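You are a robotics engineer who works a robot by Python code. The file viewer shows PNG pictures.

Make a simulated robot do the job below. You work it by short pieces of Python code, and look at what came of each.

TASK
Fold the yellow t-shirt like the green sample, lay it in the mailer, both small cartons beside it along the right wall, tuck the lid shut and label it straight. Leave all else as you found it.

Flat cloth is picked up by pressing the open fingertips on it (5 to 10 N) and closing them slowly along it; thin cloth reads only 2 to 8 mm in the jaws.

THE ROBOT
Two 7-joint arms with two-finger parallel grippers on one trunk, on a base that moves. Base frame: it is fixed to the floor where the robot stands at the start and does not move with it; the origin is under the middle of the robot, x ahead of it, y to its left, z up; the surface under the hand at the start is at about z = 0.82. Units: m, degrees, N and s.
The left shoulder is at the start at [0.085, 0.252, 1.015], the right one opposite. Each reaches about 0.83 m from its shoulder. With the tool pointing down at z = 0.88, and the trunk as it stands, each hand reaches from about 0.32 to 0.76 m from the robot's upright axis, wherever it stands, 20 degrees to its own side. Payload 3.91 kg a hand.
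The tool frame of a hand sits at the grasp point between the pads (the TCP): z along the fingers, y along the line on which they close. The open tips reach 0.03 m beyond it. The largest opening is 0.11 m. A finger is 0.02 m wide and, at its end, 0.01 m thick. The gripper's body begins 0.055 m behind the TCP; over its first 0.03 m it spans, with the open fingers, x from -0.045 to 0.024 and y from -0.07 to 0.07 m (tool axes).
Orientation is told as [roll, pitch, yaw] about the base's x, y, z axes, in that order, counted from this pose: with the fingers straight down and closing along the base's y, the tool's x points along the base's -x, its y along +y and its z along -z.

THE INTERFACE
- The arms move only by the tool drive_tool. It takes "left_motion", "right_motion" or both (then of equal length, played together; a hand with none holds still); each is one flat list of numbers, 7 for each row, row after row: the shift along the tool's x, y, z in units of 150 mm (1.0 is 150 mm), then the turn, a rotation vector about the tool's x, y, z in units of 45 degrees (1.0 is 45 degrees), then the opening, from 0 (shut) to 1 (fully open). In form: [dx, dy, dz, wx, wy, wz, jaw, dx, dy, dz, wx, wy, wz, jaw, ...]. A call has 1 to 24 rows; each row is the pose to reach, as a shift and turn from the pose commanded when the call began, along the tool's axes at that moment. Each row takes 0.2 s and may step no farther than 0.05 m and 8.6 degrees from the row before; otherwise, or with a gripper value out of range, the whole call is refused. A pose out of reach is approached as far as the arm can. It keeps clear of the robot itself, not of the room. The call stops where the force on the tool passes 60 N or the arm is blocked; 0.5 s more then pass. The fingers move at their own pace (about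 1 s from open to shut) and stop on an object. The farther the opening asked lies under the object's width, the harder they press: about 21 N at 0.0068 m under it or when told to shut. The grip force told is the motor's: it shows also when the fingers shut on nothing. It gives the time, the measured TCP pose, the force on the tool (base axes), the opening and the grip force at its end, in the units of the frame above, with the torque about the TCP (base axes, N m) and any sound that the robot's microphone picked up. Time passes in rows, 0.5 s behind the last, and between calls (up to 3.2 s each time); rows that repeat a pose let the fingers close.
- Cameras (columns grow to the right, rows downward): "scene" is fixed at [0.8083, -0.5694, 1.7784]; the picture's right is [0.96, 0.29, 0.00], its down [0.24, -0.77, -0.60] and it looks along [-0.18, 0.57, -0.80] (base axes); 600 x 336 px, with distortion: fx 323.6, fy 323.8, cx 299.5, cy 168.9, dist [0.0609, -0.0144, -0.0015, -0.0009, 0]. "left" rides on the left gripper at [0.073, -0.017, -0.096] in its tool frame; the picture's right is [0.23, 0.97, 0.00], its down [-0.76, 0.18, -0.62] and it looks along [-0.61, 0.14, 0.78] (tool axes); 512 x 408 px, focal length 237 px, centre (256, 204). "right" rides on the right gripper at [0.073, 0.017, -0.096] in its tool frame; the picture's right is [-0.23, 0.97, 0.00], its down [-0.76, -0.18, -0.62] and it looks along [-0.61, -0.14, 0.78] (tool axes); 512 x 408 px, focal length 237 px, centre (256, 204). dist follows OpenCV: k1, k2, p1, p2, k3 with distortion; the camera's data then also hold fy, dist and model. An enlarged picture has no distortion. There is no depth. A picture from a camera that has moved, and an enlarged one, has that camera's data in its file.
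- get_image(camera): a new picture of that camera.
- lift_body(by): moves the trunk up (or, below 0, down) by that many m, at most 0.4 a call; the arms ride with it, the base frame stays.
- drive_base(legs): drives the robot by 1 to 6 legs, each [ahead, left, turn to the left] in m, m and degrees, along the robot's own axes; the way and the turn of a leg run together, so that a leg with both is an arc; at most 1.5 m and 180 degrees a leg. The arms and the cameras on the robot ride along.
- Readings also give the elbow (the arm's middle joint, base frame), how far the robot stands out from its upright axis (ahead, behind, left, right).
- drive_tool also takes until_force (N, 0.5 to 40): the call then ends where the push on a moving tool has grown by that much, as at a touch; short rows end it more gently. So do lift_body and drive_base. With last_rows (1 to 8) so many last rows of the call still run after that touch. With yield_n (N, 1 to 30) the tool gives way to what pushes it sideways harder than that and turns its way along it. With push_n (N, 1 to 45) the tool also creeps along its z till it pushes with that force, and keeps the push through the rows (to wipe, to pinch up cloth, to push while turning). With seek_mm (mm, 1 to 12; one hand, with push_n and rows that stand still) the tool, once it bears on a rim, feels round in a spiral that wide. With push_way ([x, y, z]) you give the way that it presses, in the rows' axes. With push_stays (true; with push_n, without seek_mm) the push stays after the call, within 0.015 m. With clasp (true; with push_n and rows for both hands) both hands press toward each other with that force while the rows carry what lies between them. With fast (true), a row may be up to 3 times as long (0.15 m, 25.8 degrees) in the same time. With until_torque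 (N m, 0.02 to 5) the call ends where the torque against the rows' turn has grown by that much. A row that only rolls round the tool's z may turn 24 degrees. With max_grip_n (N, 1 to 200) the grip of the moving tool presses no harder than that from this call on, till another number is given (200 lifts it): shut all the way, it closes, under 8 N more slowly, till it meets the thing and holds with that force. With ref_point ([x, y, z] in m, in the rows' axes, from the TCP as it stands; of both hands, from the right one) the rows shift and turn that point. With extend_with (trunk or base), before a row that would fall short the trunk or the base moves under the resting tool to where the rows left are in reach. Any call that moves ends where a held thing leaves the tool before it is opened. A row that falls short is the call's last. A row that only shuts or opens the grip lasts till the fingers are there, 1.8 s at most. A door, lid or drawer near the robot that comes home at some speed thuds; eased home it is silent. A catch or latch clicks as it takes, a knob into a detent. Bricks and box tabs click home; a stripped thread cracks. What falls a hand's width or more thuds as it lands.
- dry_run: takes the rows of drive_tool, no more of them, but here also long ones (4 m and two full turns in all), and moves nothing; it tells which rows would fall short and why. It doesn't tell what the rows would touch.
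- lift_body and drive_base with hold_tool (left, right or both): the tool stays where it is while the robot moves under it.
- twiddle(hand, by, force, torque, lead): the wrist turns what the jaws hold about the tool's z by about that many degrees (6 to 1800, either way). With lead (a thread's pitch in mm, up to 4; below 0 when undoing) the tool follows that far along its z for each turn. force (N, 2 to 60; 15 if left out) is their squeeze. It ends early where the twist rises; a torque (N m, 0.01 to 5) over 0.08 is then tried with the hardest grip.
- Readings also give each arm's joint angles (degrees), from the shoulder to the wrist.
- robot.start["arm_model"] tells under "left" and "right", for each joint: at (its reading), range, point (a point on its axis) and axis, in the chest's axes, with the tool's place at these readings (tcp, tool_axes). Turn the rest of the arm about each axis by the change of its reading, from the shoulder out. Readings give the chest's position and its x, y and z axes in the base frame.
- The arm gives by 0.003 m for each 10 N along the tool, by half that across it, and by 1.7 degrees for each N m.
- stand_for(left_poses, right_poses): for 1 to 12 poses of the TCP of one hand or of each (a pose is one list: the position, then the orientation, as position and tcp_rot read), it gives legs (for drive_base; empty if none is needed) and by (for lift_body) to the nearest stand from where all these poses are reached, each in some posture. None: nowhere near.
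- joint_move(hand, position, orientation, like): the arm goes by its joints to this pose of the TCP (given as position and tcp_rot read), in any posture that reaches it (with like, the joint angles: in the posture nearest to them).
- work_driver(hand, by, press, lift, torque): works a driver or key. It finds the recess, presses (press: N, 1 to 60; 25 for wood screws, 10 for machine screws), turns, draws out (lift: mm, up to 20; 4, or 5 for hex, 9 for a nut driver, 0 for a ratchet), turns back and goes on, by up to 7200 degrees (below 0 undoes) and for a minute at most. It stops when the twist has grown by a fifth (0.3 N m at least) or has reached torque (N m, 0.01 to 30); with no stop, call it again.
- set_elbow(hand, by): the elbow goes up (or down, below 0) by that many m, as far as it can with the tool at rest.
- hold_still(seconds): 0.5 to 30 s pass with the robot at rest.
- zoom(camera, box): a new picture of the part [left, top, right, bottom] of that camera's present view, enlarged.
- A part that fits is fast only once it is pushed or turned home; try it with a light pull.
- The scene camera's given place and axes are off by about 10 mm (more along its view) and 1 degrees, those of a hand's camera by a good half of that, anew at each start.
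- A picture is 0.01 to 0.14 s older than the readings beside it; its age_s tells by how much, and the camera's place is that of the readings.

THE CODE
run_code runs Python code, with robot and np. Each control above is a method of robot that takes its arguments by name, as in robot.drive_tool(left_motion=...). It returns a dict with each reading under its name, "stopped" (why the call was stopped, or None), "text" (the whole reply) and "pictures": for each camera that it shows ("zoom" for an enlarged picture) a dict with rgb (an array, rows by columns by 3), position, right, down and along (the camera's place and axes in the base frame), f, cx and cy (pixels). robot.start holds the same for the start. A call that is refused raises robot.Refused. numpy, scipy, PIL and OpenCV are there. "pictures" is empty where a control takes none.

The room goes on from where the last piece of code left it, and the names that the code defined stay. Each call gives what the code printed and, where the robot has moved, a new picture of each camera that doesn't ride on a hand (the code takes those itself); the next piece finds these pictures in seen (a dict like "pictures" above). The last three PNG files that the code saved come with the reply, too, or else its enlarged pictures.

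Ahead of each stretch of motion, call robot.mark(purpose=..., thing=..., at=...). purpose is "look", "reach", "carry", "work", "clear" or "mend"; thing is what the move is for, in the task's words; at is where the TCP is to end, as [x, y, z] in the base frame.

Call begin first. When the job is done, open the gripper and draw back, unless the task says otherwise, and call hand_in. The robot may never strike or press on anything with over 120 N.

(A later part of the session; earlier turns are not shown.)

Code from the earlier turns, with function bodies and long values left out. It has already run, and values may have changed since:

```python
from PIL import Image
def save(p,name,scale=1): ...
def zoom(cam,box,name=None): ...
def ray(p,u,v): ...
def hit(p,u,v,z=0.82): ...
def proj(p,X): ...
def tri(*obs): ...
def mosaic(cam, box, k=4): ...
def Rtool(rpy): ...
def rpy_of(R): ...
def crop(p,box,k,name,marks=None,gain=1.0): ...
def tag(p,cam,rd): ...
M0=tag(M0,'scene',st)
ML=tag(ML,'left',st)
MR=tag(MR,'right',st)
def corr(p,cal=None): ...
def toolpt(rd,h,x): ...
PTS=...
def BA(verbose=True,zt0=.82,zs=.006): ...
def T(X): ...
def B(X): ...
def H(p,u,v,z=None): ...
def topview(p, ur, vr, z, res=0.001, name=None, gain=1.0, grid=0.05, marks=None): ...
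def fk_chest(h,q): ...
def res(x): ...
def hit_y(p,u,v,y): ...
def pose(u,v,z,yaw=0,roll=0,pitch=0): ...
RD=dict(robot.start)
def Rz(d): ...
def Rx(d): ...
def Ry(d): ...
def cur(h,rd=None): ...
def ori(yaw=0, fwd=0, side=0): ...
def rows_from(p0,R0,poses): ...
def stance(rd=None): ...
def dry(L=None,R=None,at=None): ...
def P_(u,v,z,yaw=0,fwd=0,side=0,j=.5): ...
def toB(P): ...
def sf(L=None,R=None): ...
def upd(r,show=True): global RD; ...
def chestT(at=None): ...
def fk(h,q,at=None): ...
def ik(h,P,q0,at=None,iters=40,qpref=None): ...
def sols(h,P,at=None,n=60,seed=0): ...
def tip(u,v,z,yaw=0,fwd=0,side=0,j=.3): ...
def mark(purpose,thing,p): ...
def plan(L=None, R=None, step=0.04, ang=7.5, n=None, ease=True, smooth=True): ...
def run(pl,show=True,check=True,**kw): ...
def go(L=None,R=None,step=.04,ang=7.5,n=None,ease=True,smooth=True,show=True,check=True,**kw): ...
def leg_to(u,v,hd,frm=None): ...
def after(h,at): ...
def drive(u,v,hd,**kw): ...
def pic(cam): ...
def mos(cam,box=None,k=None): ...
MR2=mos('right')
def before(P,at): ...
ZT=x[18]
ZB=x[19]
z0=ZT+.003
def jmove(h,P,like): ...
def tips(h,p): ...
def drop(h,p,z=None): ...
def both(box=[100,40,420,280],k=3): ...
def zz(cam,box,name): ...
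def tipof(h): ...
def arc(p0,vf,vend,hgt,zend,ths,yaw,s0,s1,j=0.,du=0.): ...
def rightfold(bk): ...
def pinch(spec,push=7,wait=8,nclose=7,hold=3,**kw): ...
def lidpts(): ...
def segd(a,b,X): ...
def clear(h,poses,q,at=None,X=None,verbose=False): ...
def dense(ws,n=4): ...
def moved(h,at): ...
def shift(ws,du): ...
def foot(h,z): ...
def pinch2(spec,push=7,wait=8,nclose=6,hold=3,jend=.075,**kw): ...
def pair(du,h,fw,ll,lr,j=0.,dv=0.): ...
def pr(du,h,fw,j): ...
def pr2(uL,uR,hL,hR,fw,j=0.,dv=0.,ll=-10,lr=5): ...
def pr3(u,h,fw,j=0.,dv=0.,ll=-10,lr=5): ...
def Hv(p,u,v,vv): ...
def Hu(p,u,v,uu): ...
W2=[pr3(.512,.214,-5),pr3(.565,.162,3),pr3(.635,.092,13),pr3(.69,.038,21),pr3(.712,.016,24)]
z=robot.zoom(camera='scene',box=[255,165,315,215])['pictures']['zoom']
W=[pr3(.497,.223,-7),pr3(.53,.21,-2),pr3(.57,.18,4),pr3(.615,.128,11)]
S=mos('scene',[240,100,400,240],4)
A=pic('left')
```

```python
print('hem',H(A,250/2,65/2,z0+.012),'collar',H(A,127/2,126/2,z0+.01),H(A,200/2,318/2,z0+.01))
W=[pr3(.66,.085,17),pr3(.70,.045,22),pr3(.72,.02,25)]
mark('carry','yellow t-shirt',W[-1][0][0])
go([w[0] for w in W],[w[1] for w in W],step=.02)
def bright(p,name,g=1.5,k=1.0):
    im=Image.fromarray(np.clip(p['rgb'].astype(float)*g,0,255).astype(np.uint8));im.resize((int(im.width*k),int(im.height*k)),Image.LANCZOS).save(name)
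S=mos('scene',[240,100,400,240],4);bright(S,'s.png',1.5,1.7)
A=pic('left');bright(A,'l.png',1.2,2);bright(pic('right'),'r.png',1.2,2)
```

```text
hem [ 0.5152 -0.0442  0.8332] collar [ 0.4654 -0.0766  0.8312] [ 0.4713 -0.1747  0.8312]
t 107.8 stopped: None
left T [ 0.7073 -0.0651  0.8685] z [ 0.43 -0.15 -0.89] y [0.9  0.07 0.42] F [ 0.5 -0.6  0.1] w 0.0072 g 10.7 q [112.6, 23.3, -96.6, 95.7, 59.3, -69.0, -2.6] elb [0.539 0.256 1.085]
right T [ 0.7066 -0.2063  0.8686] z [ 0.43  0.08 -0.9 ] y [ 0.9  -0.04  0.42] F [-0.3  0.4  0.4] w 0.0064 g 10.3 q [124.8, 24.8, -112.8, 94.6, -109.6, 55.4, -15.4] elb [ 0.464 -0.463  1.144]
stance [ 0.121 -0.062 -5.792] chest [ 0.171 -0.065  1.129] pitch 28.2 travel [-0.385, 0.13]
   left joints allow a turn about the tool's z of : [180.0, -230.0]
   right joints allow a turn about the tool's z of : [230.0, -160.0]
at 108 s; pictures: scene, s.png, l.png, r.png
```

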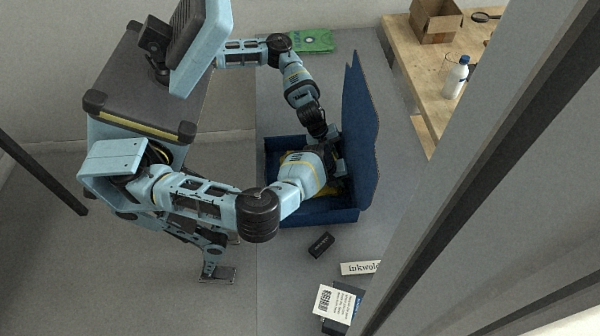

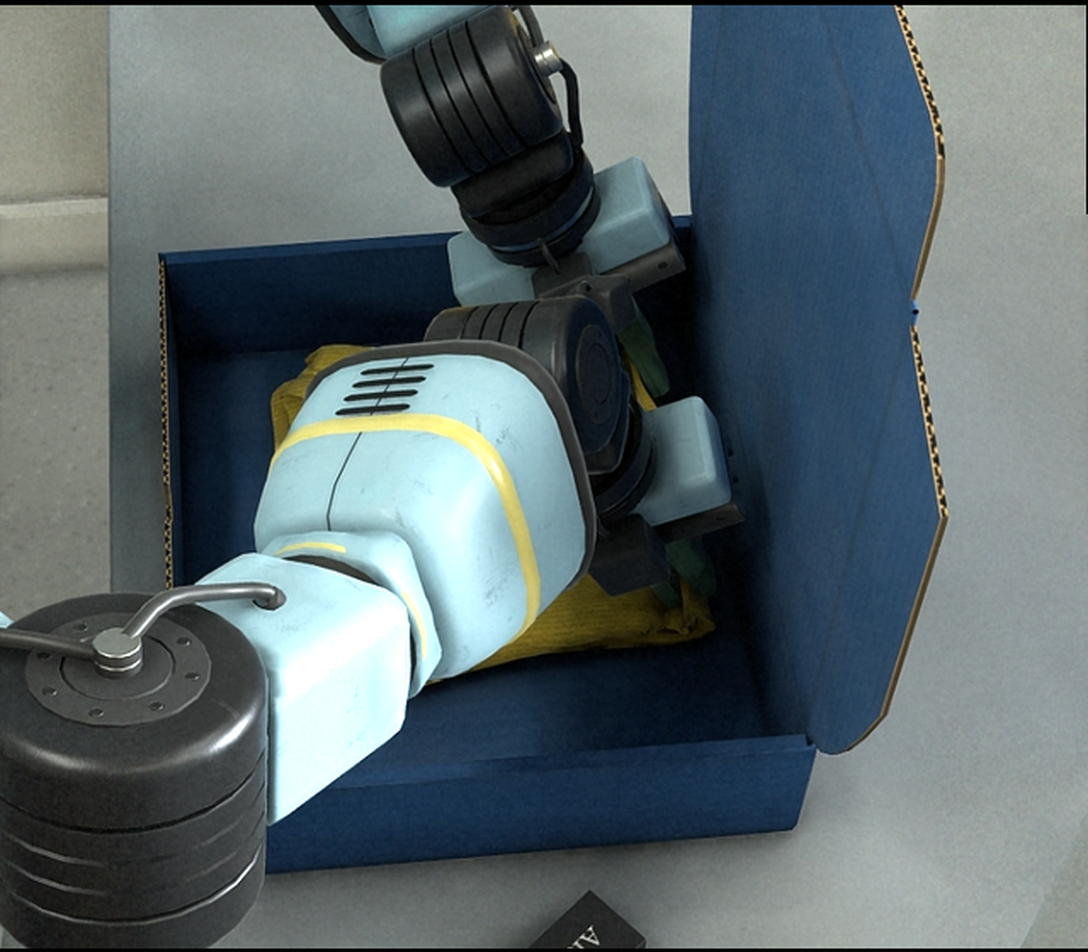

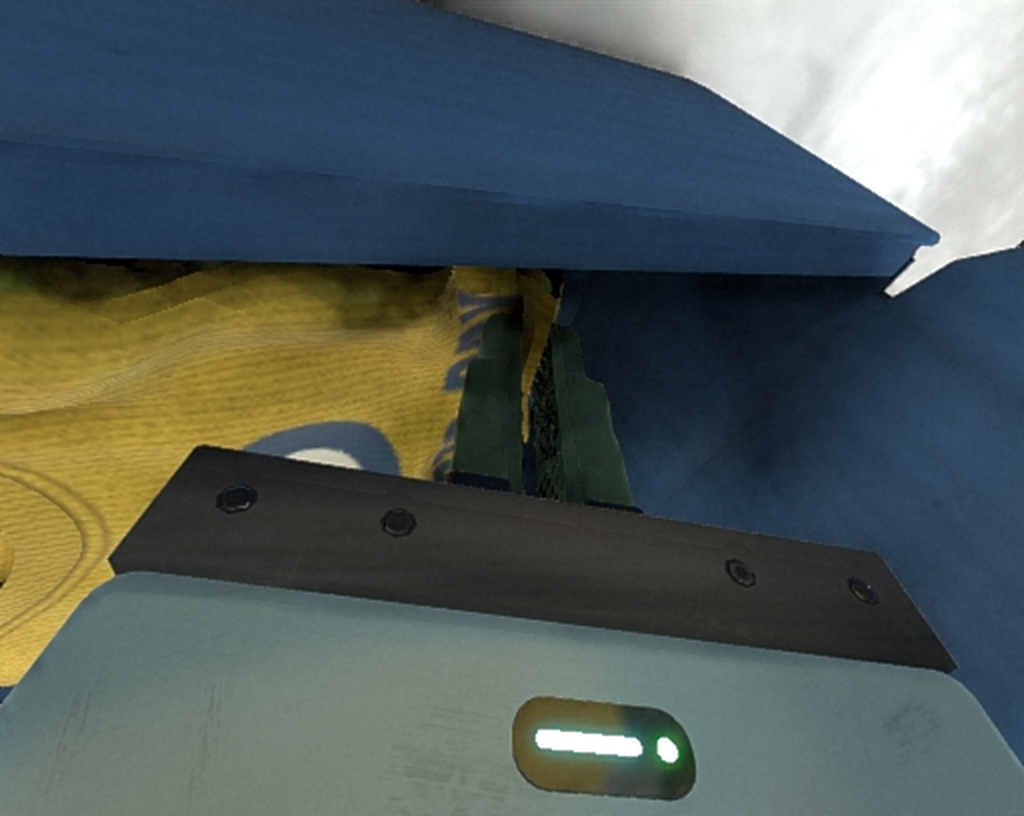

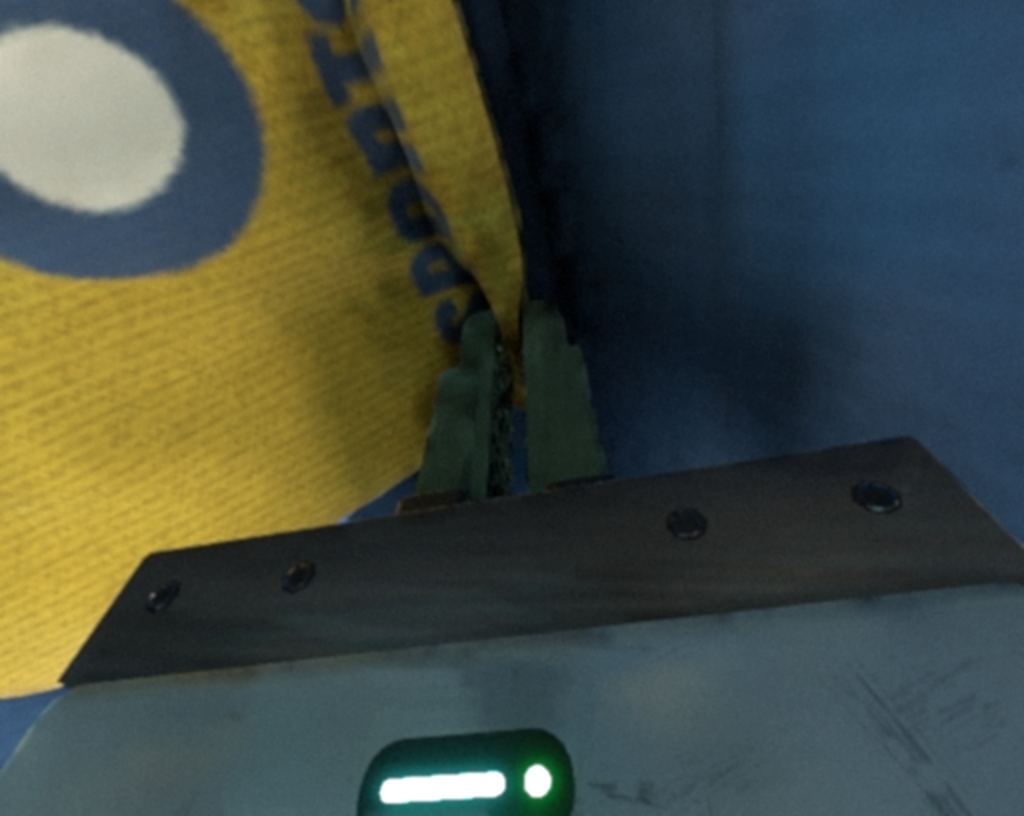

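```python
W=[pr3(.708,.013,25),pr3(.706,.012,25,.0)]
mark('carry','yellow t-shirt',W[-1][0][0])
go([w[0] for w in W],[w[1] for w in W],step=.01,show=False)
W=[pr3(.704,.013,25,.17),pr3(.705,.02,25,.19),pr3(.718,.026,25,.17),pr3(.716,.04,25,.17),pr3(.68,.09,20,.25),pr3(.63,.15,12,.35)]
mark('clear','yellow t-shirt',W[-1][0][0])
go([w[0] for w in W],[w[1] for w in W],step=.018)
a=mos('left');b=mos('right')
topview(a,(.44,.78),(-.35,.02),z0+.015,.00035,'l.png',1.3,.02);
topview(b,(.44,.78),(-.35,.02),z0+.015,.00035,'r.png',1.3,.02);
bright(a,'a.png',1.2)
```

```text
t 111.4 stopped: None
left T [ 0.6241 -0.064   0.9976] z [ 0.2  -0.17 -0.96] y [0.98 0.04 0.2 ] F [ 0.4 -0.3 -0.5] w 0.0389 g 0.0 q [123.5, 25.9, -85.9, 105.9, 85.4, -84.3, -2.6] elb [0.535 0.271 1.151]
right T [ 0.624  -0.2067  0.9991] z [ 0.21  0.09 -0.97] y [ 0.98 -0.02  0.21] F [ 0.1  0.2 -0.3] w 0.0374 g 0.1 q [139.1, 30.7, -105.0, 105.6, -83.1, 72.2, -21.7] elb [ 0.433 -0.49   1.22 ]
stance [ 0.121 -0.062 -5.792] chest [ 0.172 -0.065  1.129] pitch 28.2 travel [-0.385, 0.13]
   left joints allow a turn about the tool's z of : [170.0, -170.0]
   right joints allow a turn about the tool's z of : [210.0, -150.0]
at 111 s; pictures: scene, l.png, r.png, a.png
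```

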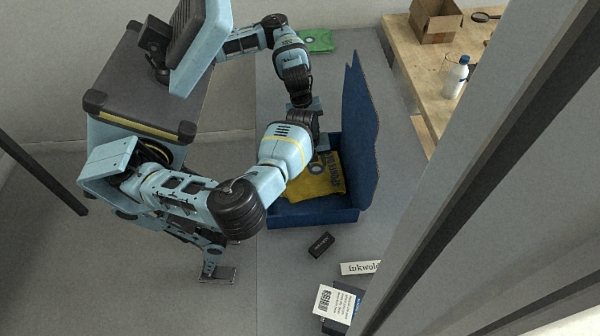

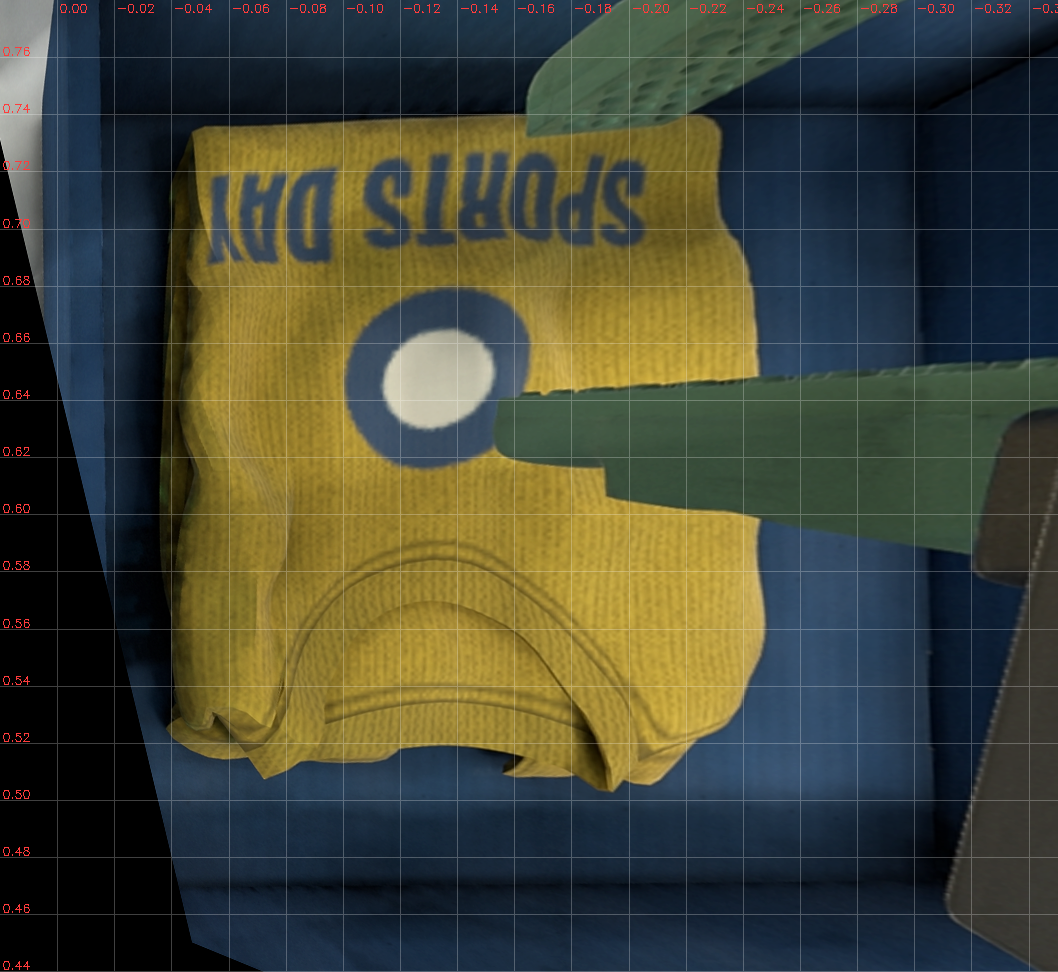

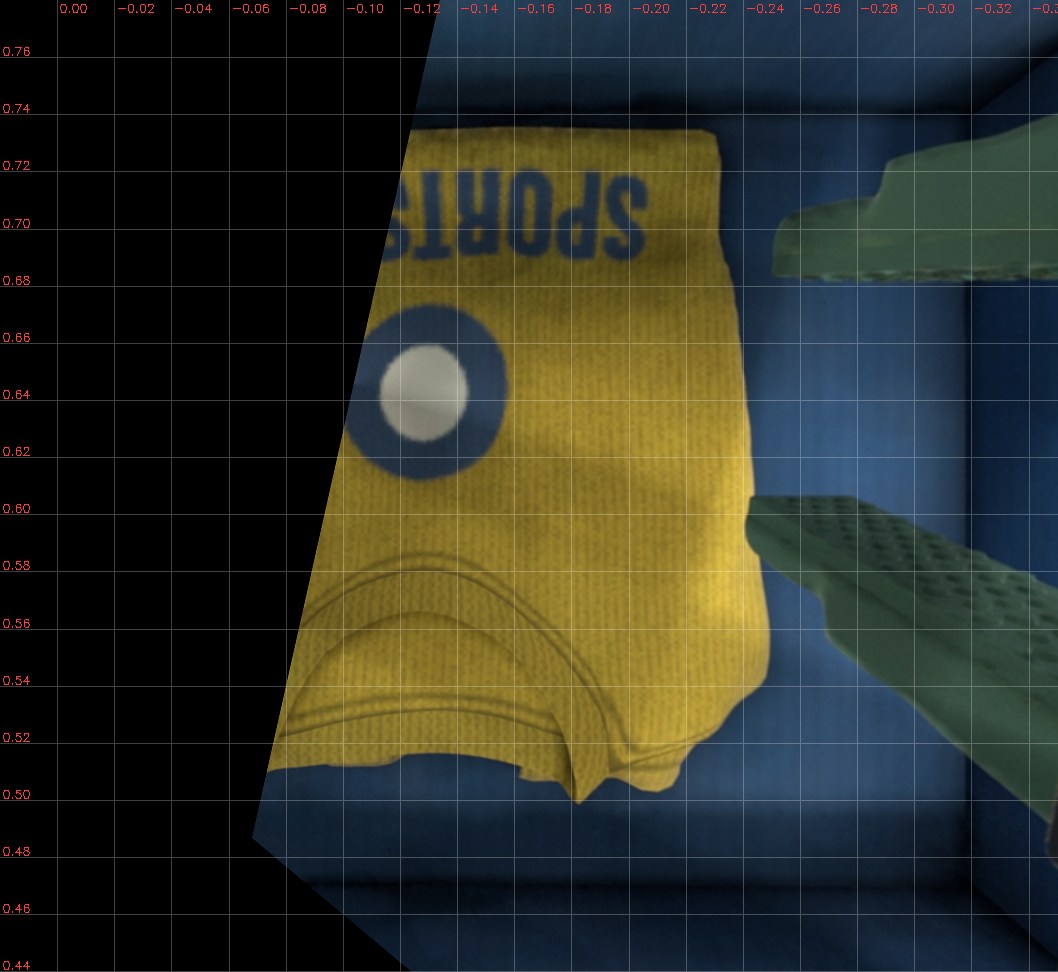

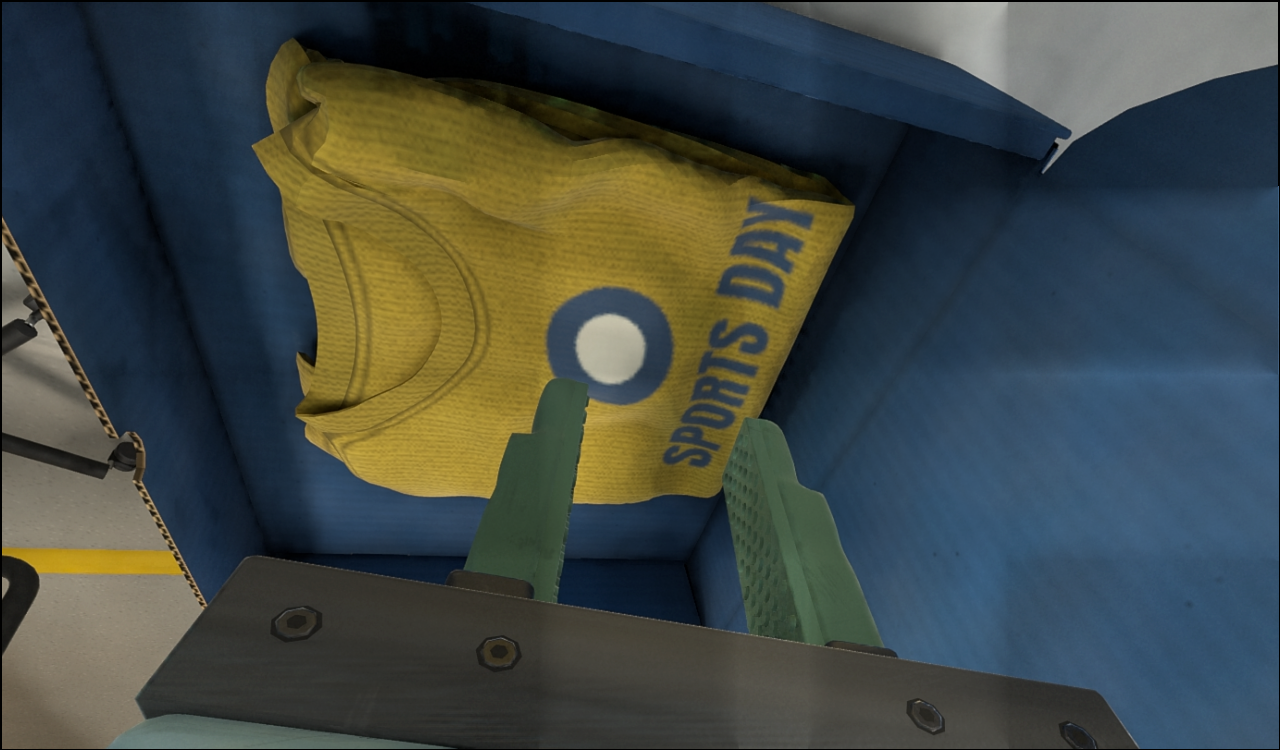

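```python
C=mos('scene',[295,222,395,336],6)
crop(C,[40,10,400,220],3,'a.png',None,2.2)
crop(MR2,[0,470,220,700],4.5,'b.png',None,1.0)
crop(C,[0,200,480,684],2.2,'c.png',None,1.3)
```

```text
at 111 s; pictures: a.png, b.png, c.png
```

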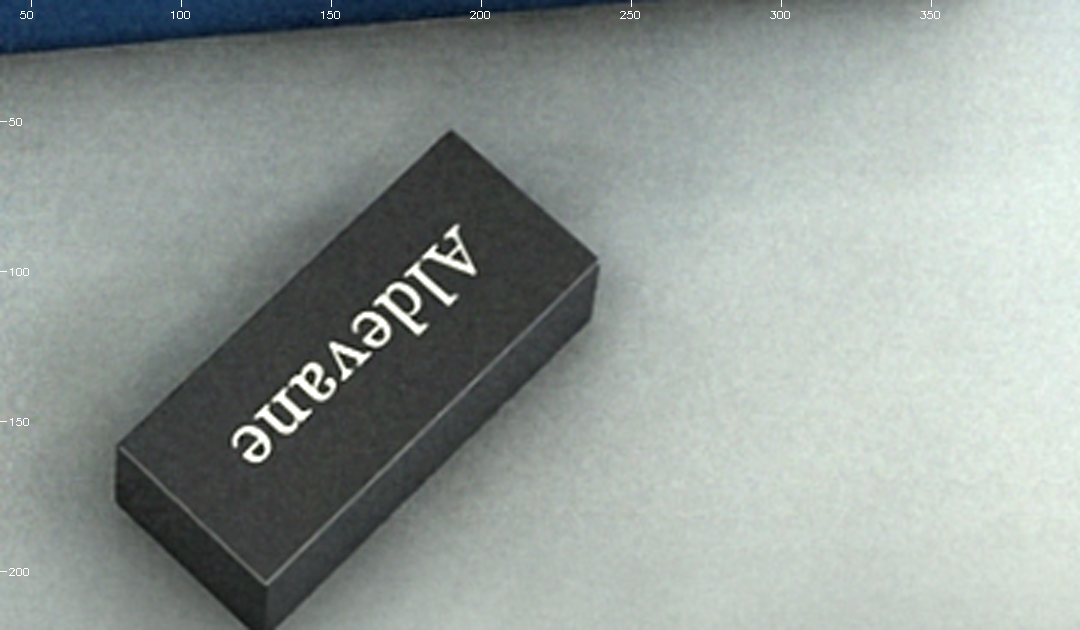

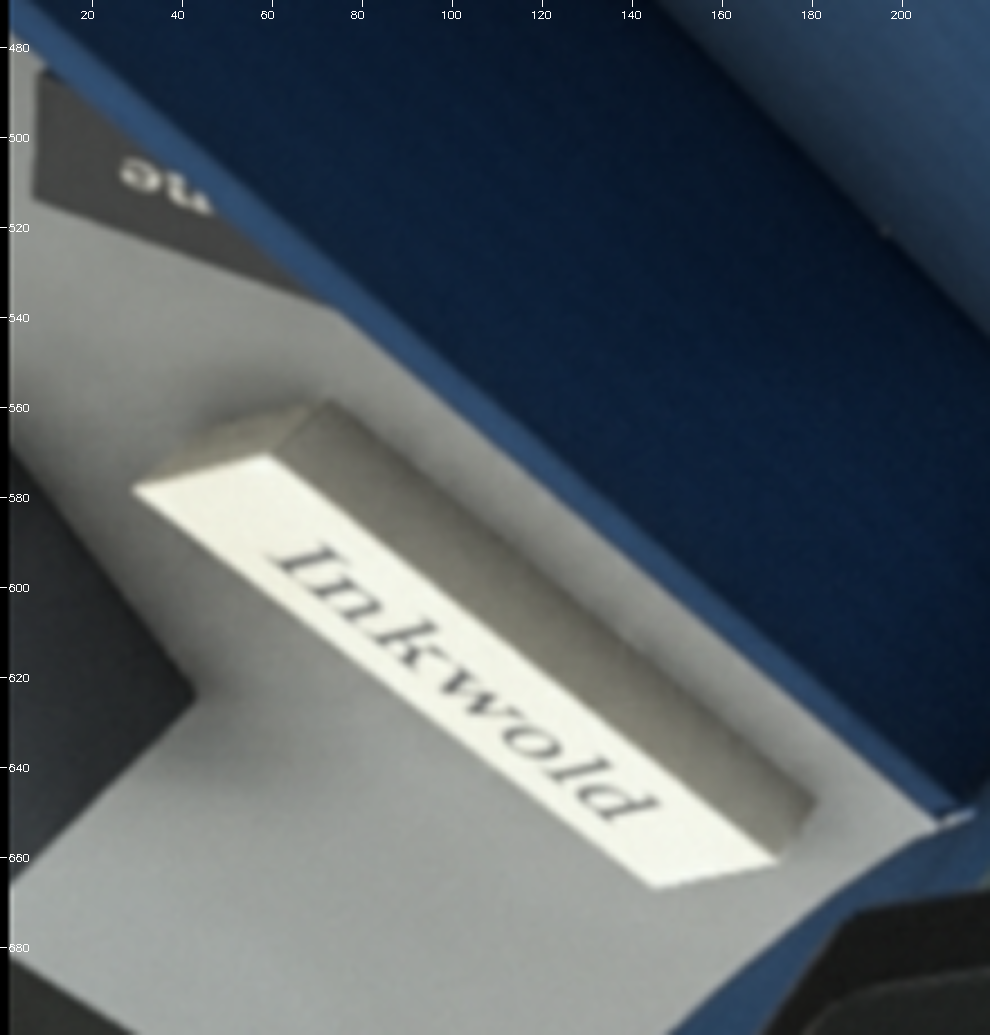

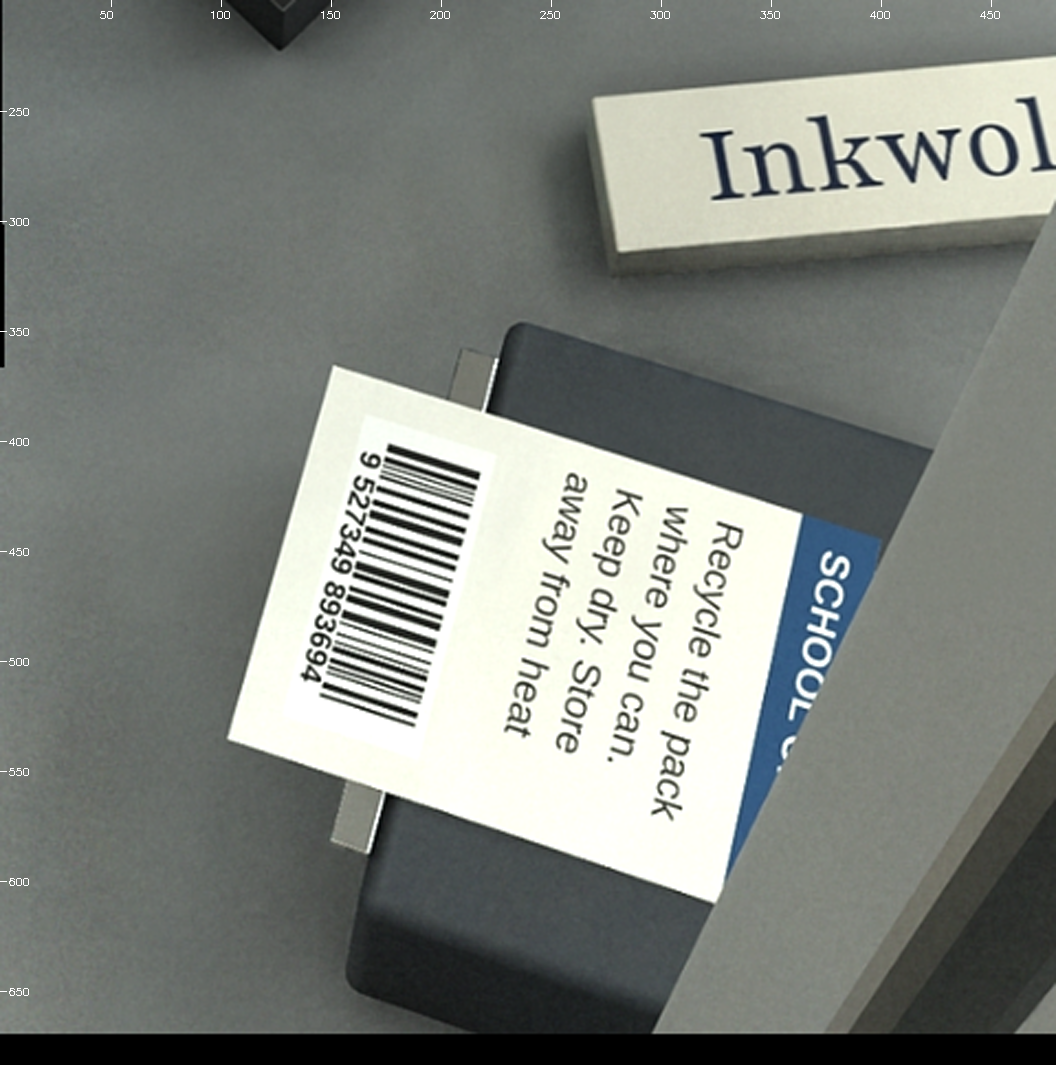

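```python
def tr(*obs):
    X,e=tri(*[(corr(p),u,v) for p,u,v in obs]);return T(X),e
def height(p,top,bot):
    b=H(p,*bot);o,d=ray(corr(p),*top);o=T(o);d=T(d);t=(b[:2]-o[:2])@d[:2]/(d[:2]@d[:2]);return (o+t*d)[2]-ZT
print('black h',height(C,(128.7,203.5),(127,222)),height(C,(79.3,159),(77.7,176.5)),height(C,(239,96.3),(236,116)),tr((C,128.7,203.5),(MR2,6.5,513.5)))
print('white h',height(C,(280,313.5),(277,325)),height(MR2,(58.5,570),(72.5,557.5)),tr((C,269,244),(MR2,58.5,570)),tr((C,280,313.5),(MR2,28.5,578.5)))
hb,hw=.027,.021
bk=[H(C,u,v,ZT+hb) for u,v in[(189.7,52.7),(239,96.3),(128.7,203.5),(79.3,159)]];print(np.array(bk))
print('black centre',np.mean(bk,0),'len',np.linalg.norm(bk[0]-bk[3]),'w',np.linalg.norm(bk[0]-bk[1]),'dir',np.degrees(np.arctan2(*(bk[0]-bk[3]+bk[1]-bk[2])[1::-1])))
print([H(C,u,v,ZT+hw) for u,v in[(269,244),(280,313.5),(479,225),(476,296)]])
print([H(MR2,u,v,ZT+hw) for u,v in[(58.5,570),(28.5,578.5),(173,661),(144.5,667)]])
```

```text
black h 0.024438224353726223 0.02243962243668285 0.024070914669188537 (array([ 0.6071, -0.4517,  0.8393]), [0.0001, 0.0001])
white h 0.016552664904262993 0.016926514546786398 (array([ 0.6753, -0.4768,  0.8335]), [0.0, 0.0]) (array([ 0.6754, -0.5122,  0.8341]), [0.0005, 0.0005])
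[[ 0.6484 -0.3741  0.8452]
 [ 0.6706 -0.4012  0.8452]
 [ 0.6065 -0.4541  0.8452]
 [ 0.5841 -0.4282  0.8452]]
black centre [ 0.6274 -0.4144  0.8452] len 0.08398960444004742 w 0.03503624366545267 dir 39.79797571720791
[array([ 0.6744, -0.4789,  0.8392]), array([ 0.6742, -0.514 ,  0.8392]), array([ 0.781 , -0.4786,  0.8392]), array([ 0.7714, -0.514 ,  0.8392])]
[array([ 0.672 , -0.4677,  0.8392]), array([ 0.673 , -0.5037,  0.8392]), array([ 0.8117, -0.4686,  0.8392]), array([ 0.8118, -0.5054,  0.8392])]
at 111 s; pictures: none, as the robot has not moved
```

```python
def toolhit(p,u,v,x):
    o,d=ray(corr(p),u,v);o=p['tR'].T@(o-p['tp']);d=p['tR'].T@d;return o+d*(x-o[0])/d[0]
for uv in[(440,353),(400,349),(363,396),(330,399),(288,445),(213,525),(183,528),(137,578)]: print(uv,toolhit(ML,*uv,.009))
for uv in[(879,335),(925,328),(968,376),(1005,378),(1060,435),(1167,525),(1190,525),(1255,588)]: print(uv,toolhit(MR,*uv,.009))
print(H(b,0,0),[H(b,u,v,z0) for u,v in[(640,300)]])
topview(b,(.44,.80),(-.42,-.2),ZB,.0003,'r.png',1.5,.01);
```

```text
(440, 353) [ 0.009  -0.0552  0.0302]
(400, 349) [ 0.009  -0.0636  0.028 ]
(363, 396) [ 0.009  -0.0634  0.0047]
(330, 399) [ 0.009  -0.0683  0.0012]
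(288, 445) [ 0.009  -0.0683 -0.0157]
(213, 525) [ 0.009  -0.0686 -0.0375]
(183, 528) [ 0.009  -0.0717 -0.039 ]
(137, 578) [ 0.009  -0.0715 -0.0489]
(879, 335) [0.009  0.0548 0.0289]
(925, 328) [0.009  0.0641 0.0275]
(968, 376) [0.009  0.0635 0.0047]
(1005, 378) [0.009  0.0686 0.0015]
(1060, 435) [ 0.009   0.0678 -0.0179]
(1167, 525) [ 0.009   0.069  -0.0401]
(1190, 525) [ 0.009   0.0713 -0.0408]
(1255, 588) [ 0.009   0.0708 -0.0516]
[ 0.4779 -0.0625  0.8182] [array([ 0.657 , -0.2133,  0.8212])]
at 111 s; pictures: r.png
```

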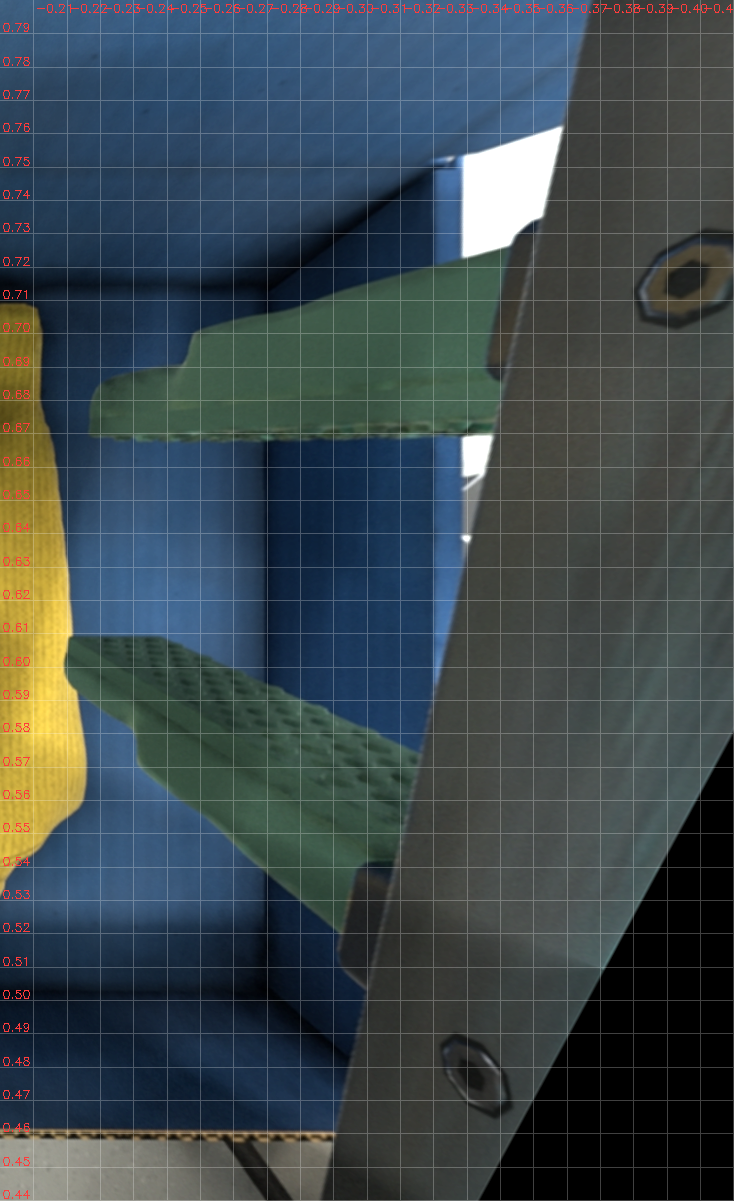

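```python
Mn=mos('scene',[230,120,430,260],4)
A0=M0['rgb'][480:1040].astype(float);A1=Mn['rgb'].astype(float)
ov=np.stack([A0[...,2],A1[...,2],A1[...,2]],-1);ov=np.clip(ov*2.2,0,255).astype(np.uint8)
Image.fromarray(ov).resize((1400,980),Image.LANCZOS).save('s.png')
bright(b,'r.png',1.4)
```

```text
at 111 s; pictures: s.png, r.png
```

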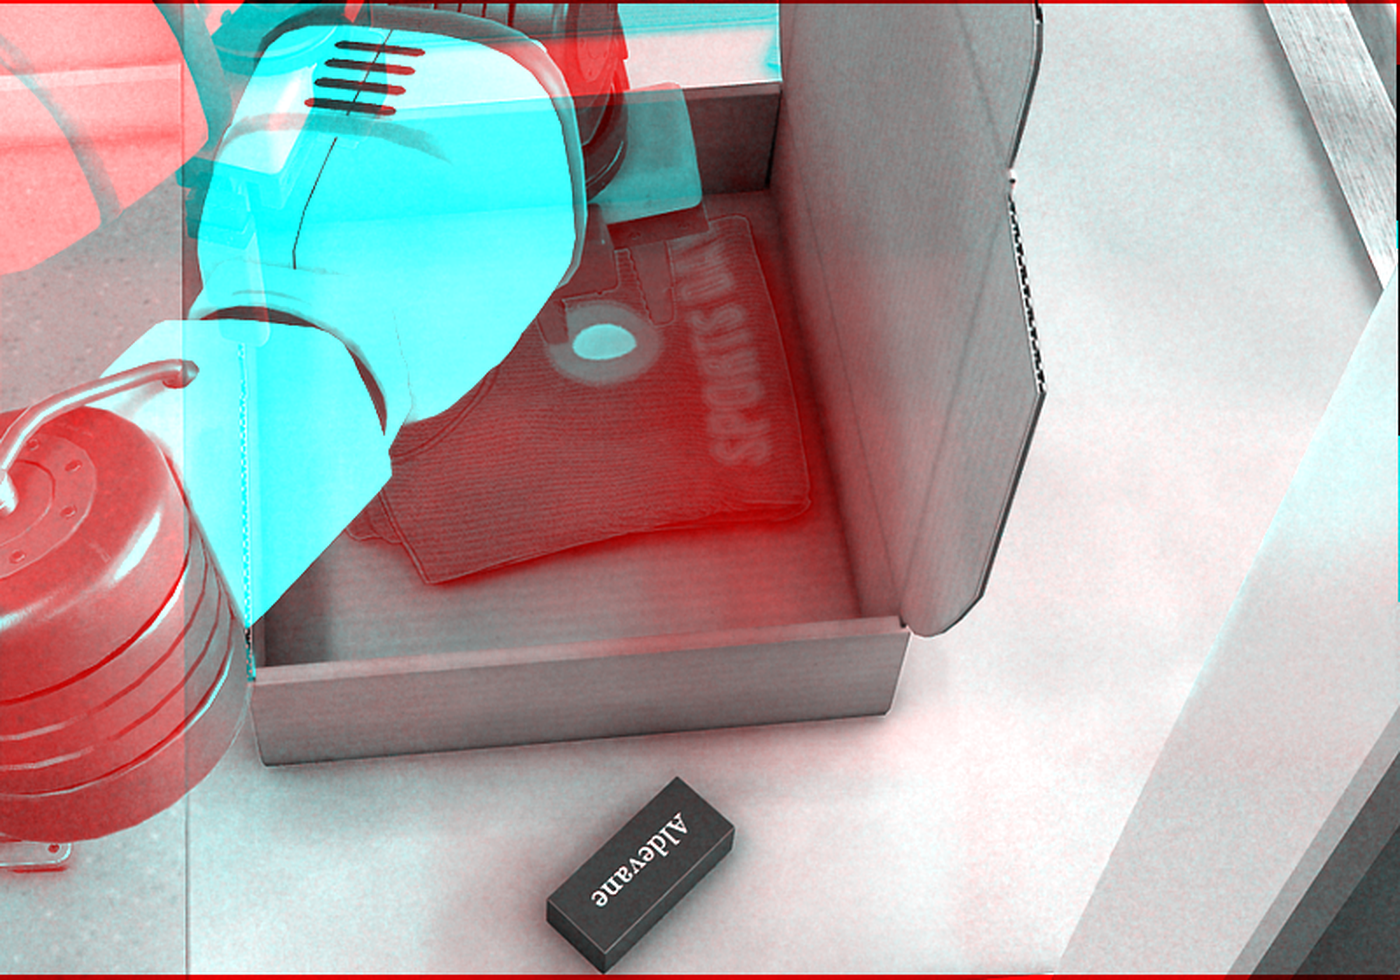

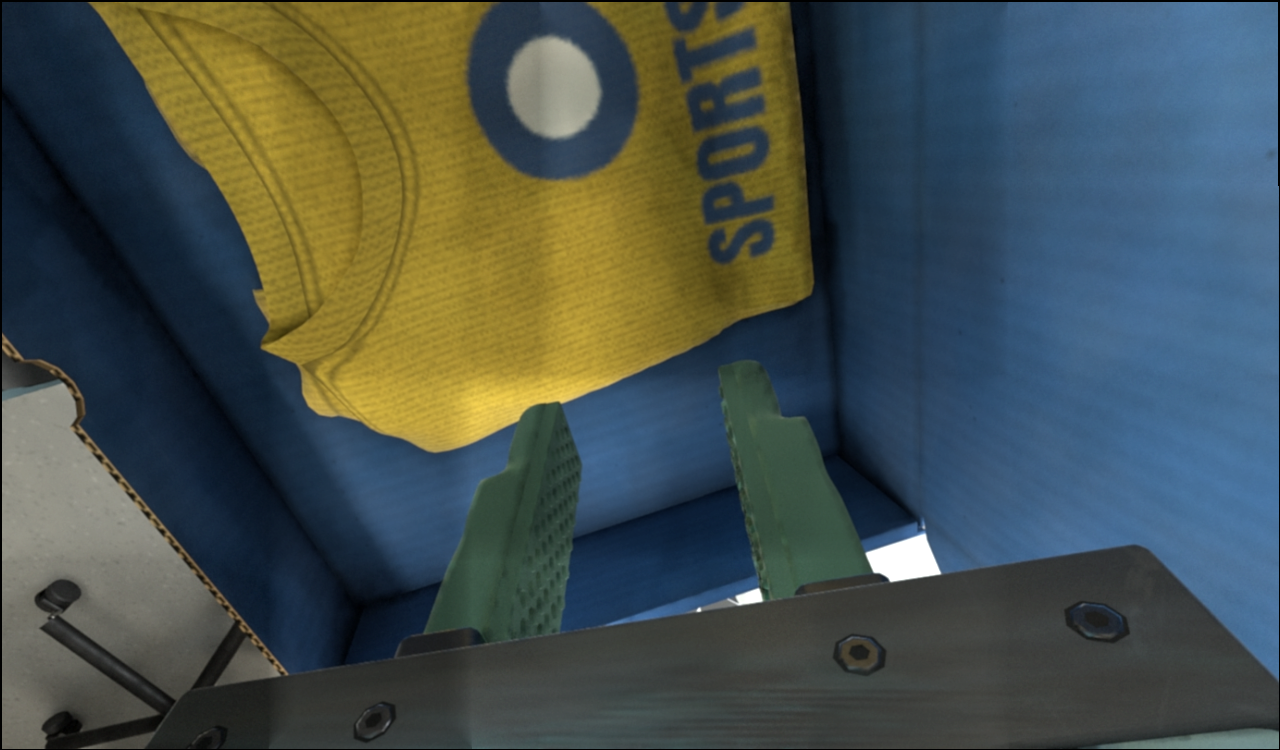

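```python
PTS['bBRi'][0].extend([(b,838,452),(a,688,561)])
PTS['bBLi'][0].append((a,908,123))
PTS['bBLt'][0].append((a,1070,133))
PTS['bFRi']=([(b,358,603),(a,268,549)],'t',.003)
PTS['bBRti']=([(b,917,521),(M0,514,832.5)],'b',0)
PTS['bFLt']=([(ML,108,163),(MR2,356,163)],'b',0)
PTS['bk']=([(C,128.7,203.5),(MR2,6.5,513.5)],None,0)
PTS['wh']=([(C,269,244),(MR2,58.5,570)],None,0)
x,P=BA(True,.8185,.0015);ZT=x[18];ZB=x[19]
for n in P: print(n,T(P[n]))
```

```text
cost 20.045803025463407 zt,zb [0.8189 0.8953] edge 22.08862857222525 0.4231512932522566
scene [-0.0006 -0.0017 -0.0014] [ 0.6113 -0.6906  0.3527]
left [-0.0029  0.0012 -0.0071] [ 0.8109 -0.7516 -0.1381]
right [-0.0024  0.0009 -0.    ] [-0.1849  0.2474  0.2517]
[-0.1 -0.2 -0.1  0.9 -1.   0.5 -0.7  0.3 -1.8  1.8 -1.6 -0.3 -0.6  0.2 -0.  -0.4  0.5  0.5  0.3 -0.1 -0.5 -0.1 -0.6 -0.2 -0.3  0.   0.6 -0.1 -0.1
 -0.   0.7 -0.3 -0.6  0.5 -0.1  0.3 -0.1 -0.3 -0.3 -0.1  0.   0.4  0.  -0.   0.2  0.1 -0.1 -0.1  0.2  0.   0.  -0.3 -0.1  0.3  0.1  0.1 -0.2 -0.3
  0.4 -0.3 -0.9  0.   0.2  0.6 -0.4 -0.4 -0.4  0.3 -0.3 -0.2  0.3 -0.4  0.6 -0.3 -1.   1.2 -1.1  0.7  1.6 -2.7  0.3  0.3 -0.2 -0.3 -0.1 -0.1 -0.1
  0.4  0.4 -0.2  0.2  0.9  0.   1.2 -0.6  0.1 -0.1 -0.9  0.7 -0.   0.1 -0.3 -0.2  0.1  0.1  0.2 -0.1  0.1  0.2 -0.2 -0.2  0.   0.4 -0.2 -0.4  0.2
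  0.1 -0.1 -0.9  0.2  0.3 -0.2  0.4  0.1 -0.1 -0.   0.6 -0.5  1.3 -0.6 -2.5  1.7 -0.1  0.4 -0.2 -0.4  0.1  0.   0.4 -0.1 -0.4  0.2 -0.   0.8 -0.4
 -0.7  0.3  0.1  0.1 -0.  -0.  -0.1  0.1 -0.  -0.  -0.   0.1 -0.4 -0.1  0.2  0.2  0.4 -0.3]
hemL [0.4862 0.4878 0.8218]
slLa [0.7632 0.5266 0.8221]
slLb [0.8629 0.5881 0.822 ]
apL [0.7773 0.4893 0.8215]
slRa [0.7637 0.0884 0.8215]
bBLi [ 0.7483 -0.0121  0.8222]
bFRt [ 0.4589 -0.3376  0.8952]
bFRb [ 0.4597 -0.3381  0.8191]
bBLt [0.7538 0.0027 0.8953]
hemR [0.4867 0.1261 0.8218]
slRb [0.8617 0.0272 0.8219]
bFLb [0.4606 0.0017 0.8189]
bBLb [0.7539 0.0012 0.819 ]
bBRi [ 0.7497 -0.3264  0.8218]
bFRi [ 0.4649 -0.323   0.8219]
bBRti [ 0.7502 -0.3296  0.8953]
bFLt [ 0.46   -0.0005  0.8954]
bk [ 0.6059 -0.4501  0.839 ]
wh [ 0.6739 -0.4751  0.833 ]
at 111 s; pictures: none, as the robot has not moved
```

```python
ZT=.8187
J55=.056/.11
Rw=[tip(.61,-.33,ZT+.16,-125,12,3,.45),tip(.635,-.47,ZT+.135,-165,12,0,J55),tip(.705,-.493,ZT+.085,-180,12,0,J55),tip(.733,-.493,ZT+.04,-180,12,0,J55)]
Lw=[tip(.625,-.02,ZT+.2,-90,10,-12,.33),tip(.63,.03,ZT+.25,-90,8,-15,.3),tip(.64,.06,ZT+.29,-90,6,-18,.27),tip(.65,.07,ZT+.32,-90,5,-20,.25)]
print(dry(Lw,Rw)['text'],clear('right',dense([cur('right')+(0,)]+Rw),RD['right_joint angles'])[1])
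mark('reach','white carton',Rw[-1][0])
go(Lw,Rw)
b=mos('right')
topview(b,(.62,.86),(-.62,-.38),ZT+.016,.0003,'r.png',1.0,.02,foot('right',ZT+.005));bright(b,'a.png',1.0)
```

```text
every row is in reach {'lid': np.float64(0.042), 'elbow_v': np.float64(-0.49), 'elbow_z': np.float64(1.147), 'err': np.float64(0.0), 'margin': 26}
t 115.0 stopped: None
left T [0.6474 0.0807 1.1665] z [ 0.08 -0.35 -0.93] y [1.   0.03 0.08] F [ 0.1 -0.2 -0.7] w 0.027 g 0.1 q [132.3, 44.2, -70.2, 95.3, 109.6, -97.7, -25.3] elb [0.482 0.37  1.193]
right T [ 0.7267 -0.4941  0.8882] z [ 0.2  -0.   -0.98] y [ 0. -1.  0.] F [0.  0.3 0.1] w 0.0571 g 0.1 q [127.0, 45.0, -114.2, 71.4, -82.1, 64.1, 19.2] elb [ 0.395 -0.558  1.147]
stance [ 0.121 -0.062 -5.792] chest [ 0.171 -0.065  1.13 ] pitch 28.2 travel [-0.385, 0.13]
   left joints allow a turn about the tool's z of : [150.0, -200.0]
   right joints allow a turn about the tool's z of : [150.0, -190.0]
at 115 s; pictures: scene, r.png, a.png
```

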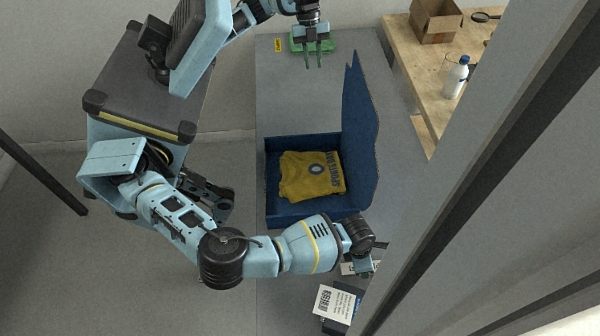

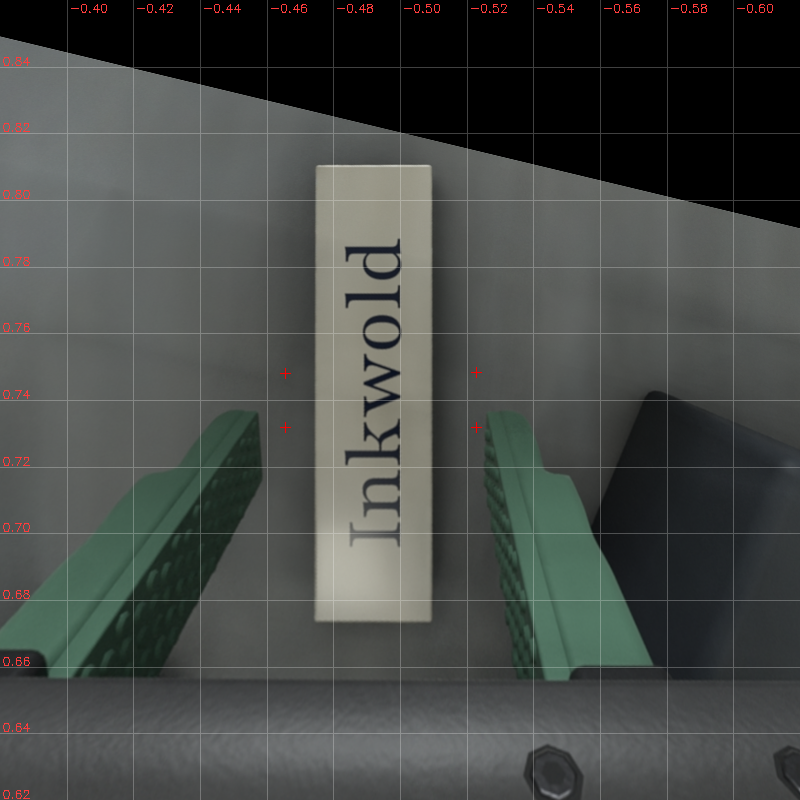

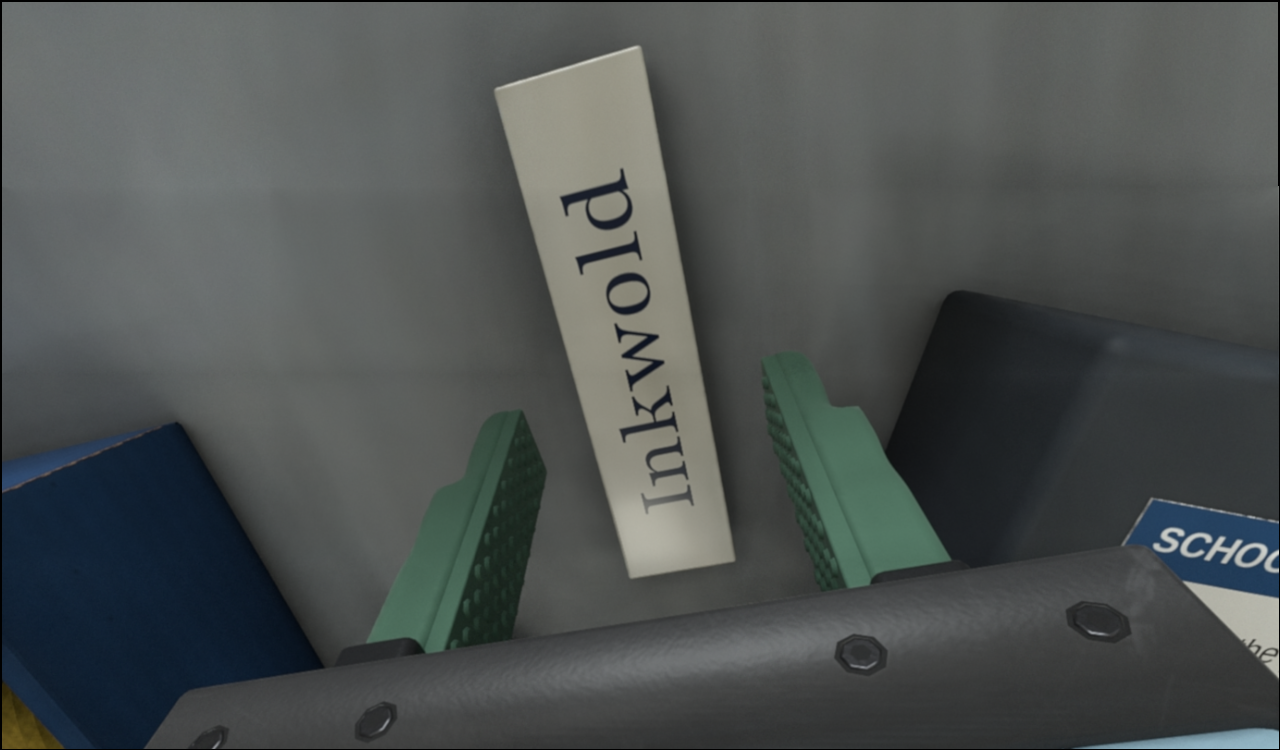

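```python
SS=mos('scene',[255,125,375,235],6);bright(SS,'s.png',1.7,1.5)
print('logo',tr((SS,*proj(corr(SS),B([.645,-.13,z0+.025]))),(a,610,348)))
mark('reach','white carton',tip(.736,-.492,ZT+.005,-180,12,0)[0])
go(None,[tip(.736,-.492,ZT+.0055,-180,12,0,.45)],step=.02,show=False)
p,R=cur('right')
run({'right':[(p,R,0.)]*2},max_grip_n=12,show=False);print(RD['right_width'],RD['right_grasp_force'],RD['right_contact_force'])
Rw=[tip(.728,-.492,ZT+.04,-180,12,0,0),tip(.675,-.485,ZT+.092,-180,12,0,0),tip(.632,-.44,ZT+.105,-180,12,0,0),tip(.63,-.345,ZT+.105,-180,12,0,0),tip(.648,-.292,ZT+.09,-180,12,0,0)]
print(clear('right',dense([cur('right')+(0,)]+Rw),RD['right_joint angles'])[1])
if RD['right_width']>.028:
    mark('carry','white carton',Rw[-1][0])
    go(None,Rw)
    b=mos('right');bright(b,'r.png',1.4)
    topview(b,(.54,.80),(-.40,-.2),ZB,.0003,'a.png',1.5,.02);
```

```text
logo (array([ 0.6454, -0.1274,  0.8428]), [0.0, 0.0])
0.0351 11.9 [0.2, -0.1, 0.3]
{'lid': np.float64(0.025), 'elbow_v': np.float64(-0.526), 'elbow_z': np.float64(1.13), 'err': np.float64(0.0), 'margin': 30}
t 119.7 stopped: None
left T [0.6474 0.0805 1.1663] z [ 0.08 -0.35 -0.93] y [1.   0.03 0.08] F [ 0.1 -0.1 -0.5] w 0.027 g 0.0 q [133.3, 44.5, -71.9, 95.4, 110.2, -96.7, -25.6] elb [0.48  0.372 1.197]
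right T [ 0.642  -0.2922  0.9388] z [ 0.21  0.   -0.98] y [ 0. -1. -0.] F [ 0.   0.  -0.2] w 0.0351 g 11.8 q [136.0, 37.9, -112.9, 104.5, -89.6, 69.0, 59.9] elb [ 0.413 -0.526  1.196]
stance [ 0.121 -0.062 -5.792] chest [ 0.171 -0.065  1.131] pitch 28.1 travel [-0.385, 0.13]
   right joints allow a turn about the tool's z of : [110.0, -230.0]
at 120 s; pictures: scene, s.png, r.png, a.png
```

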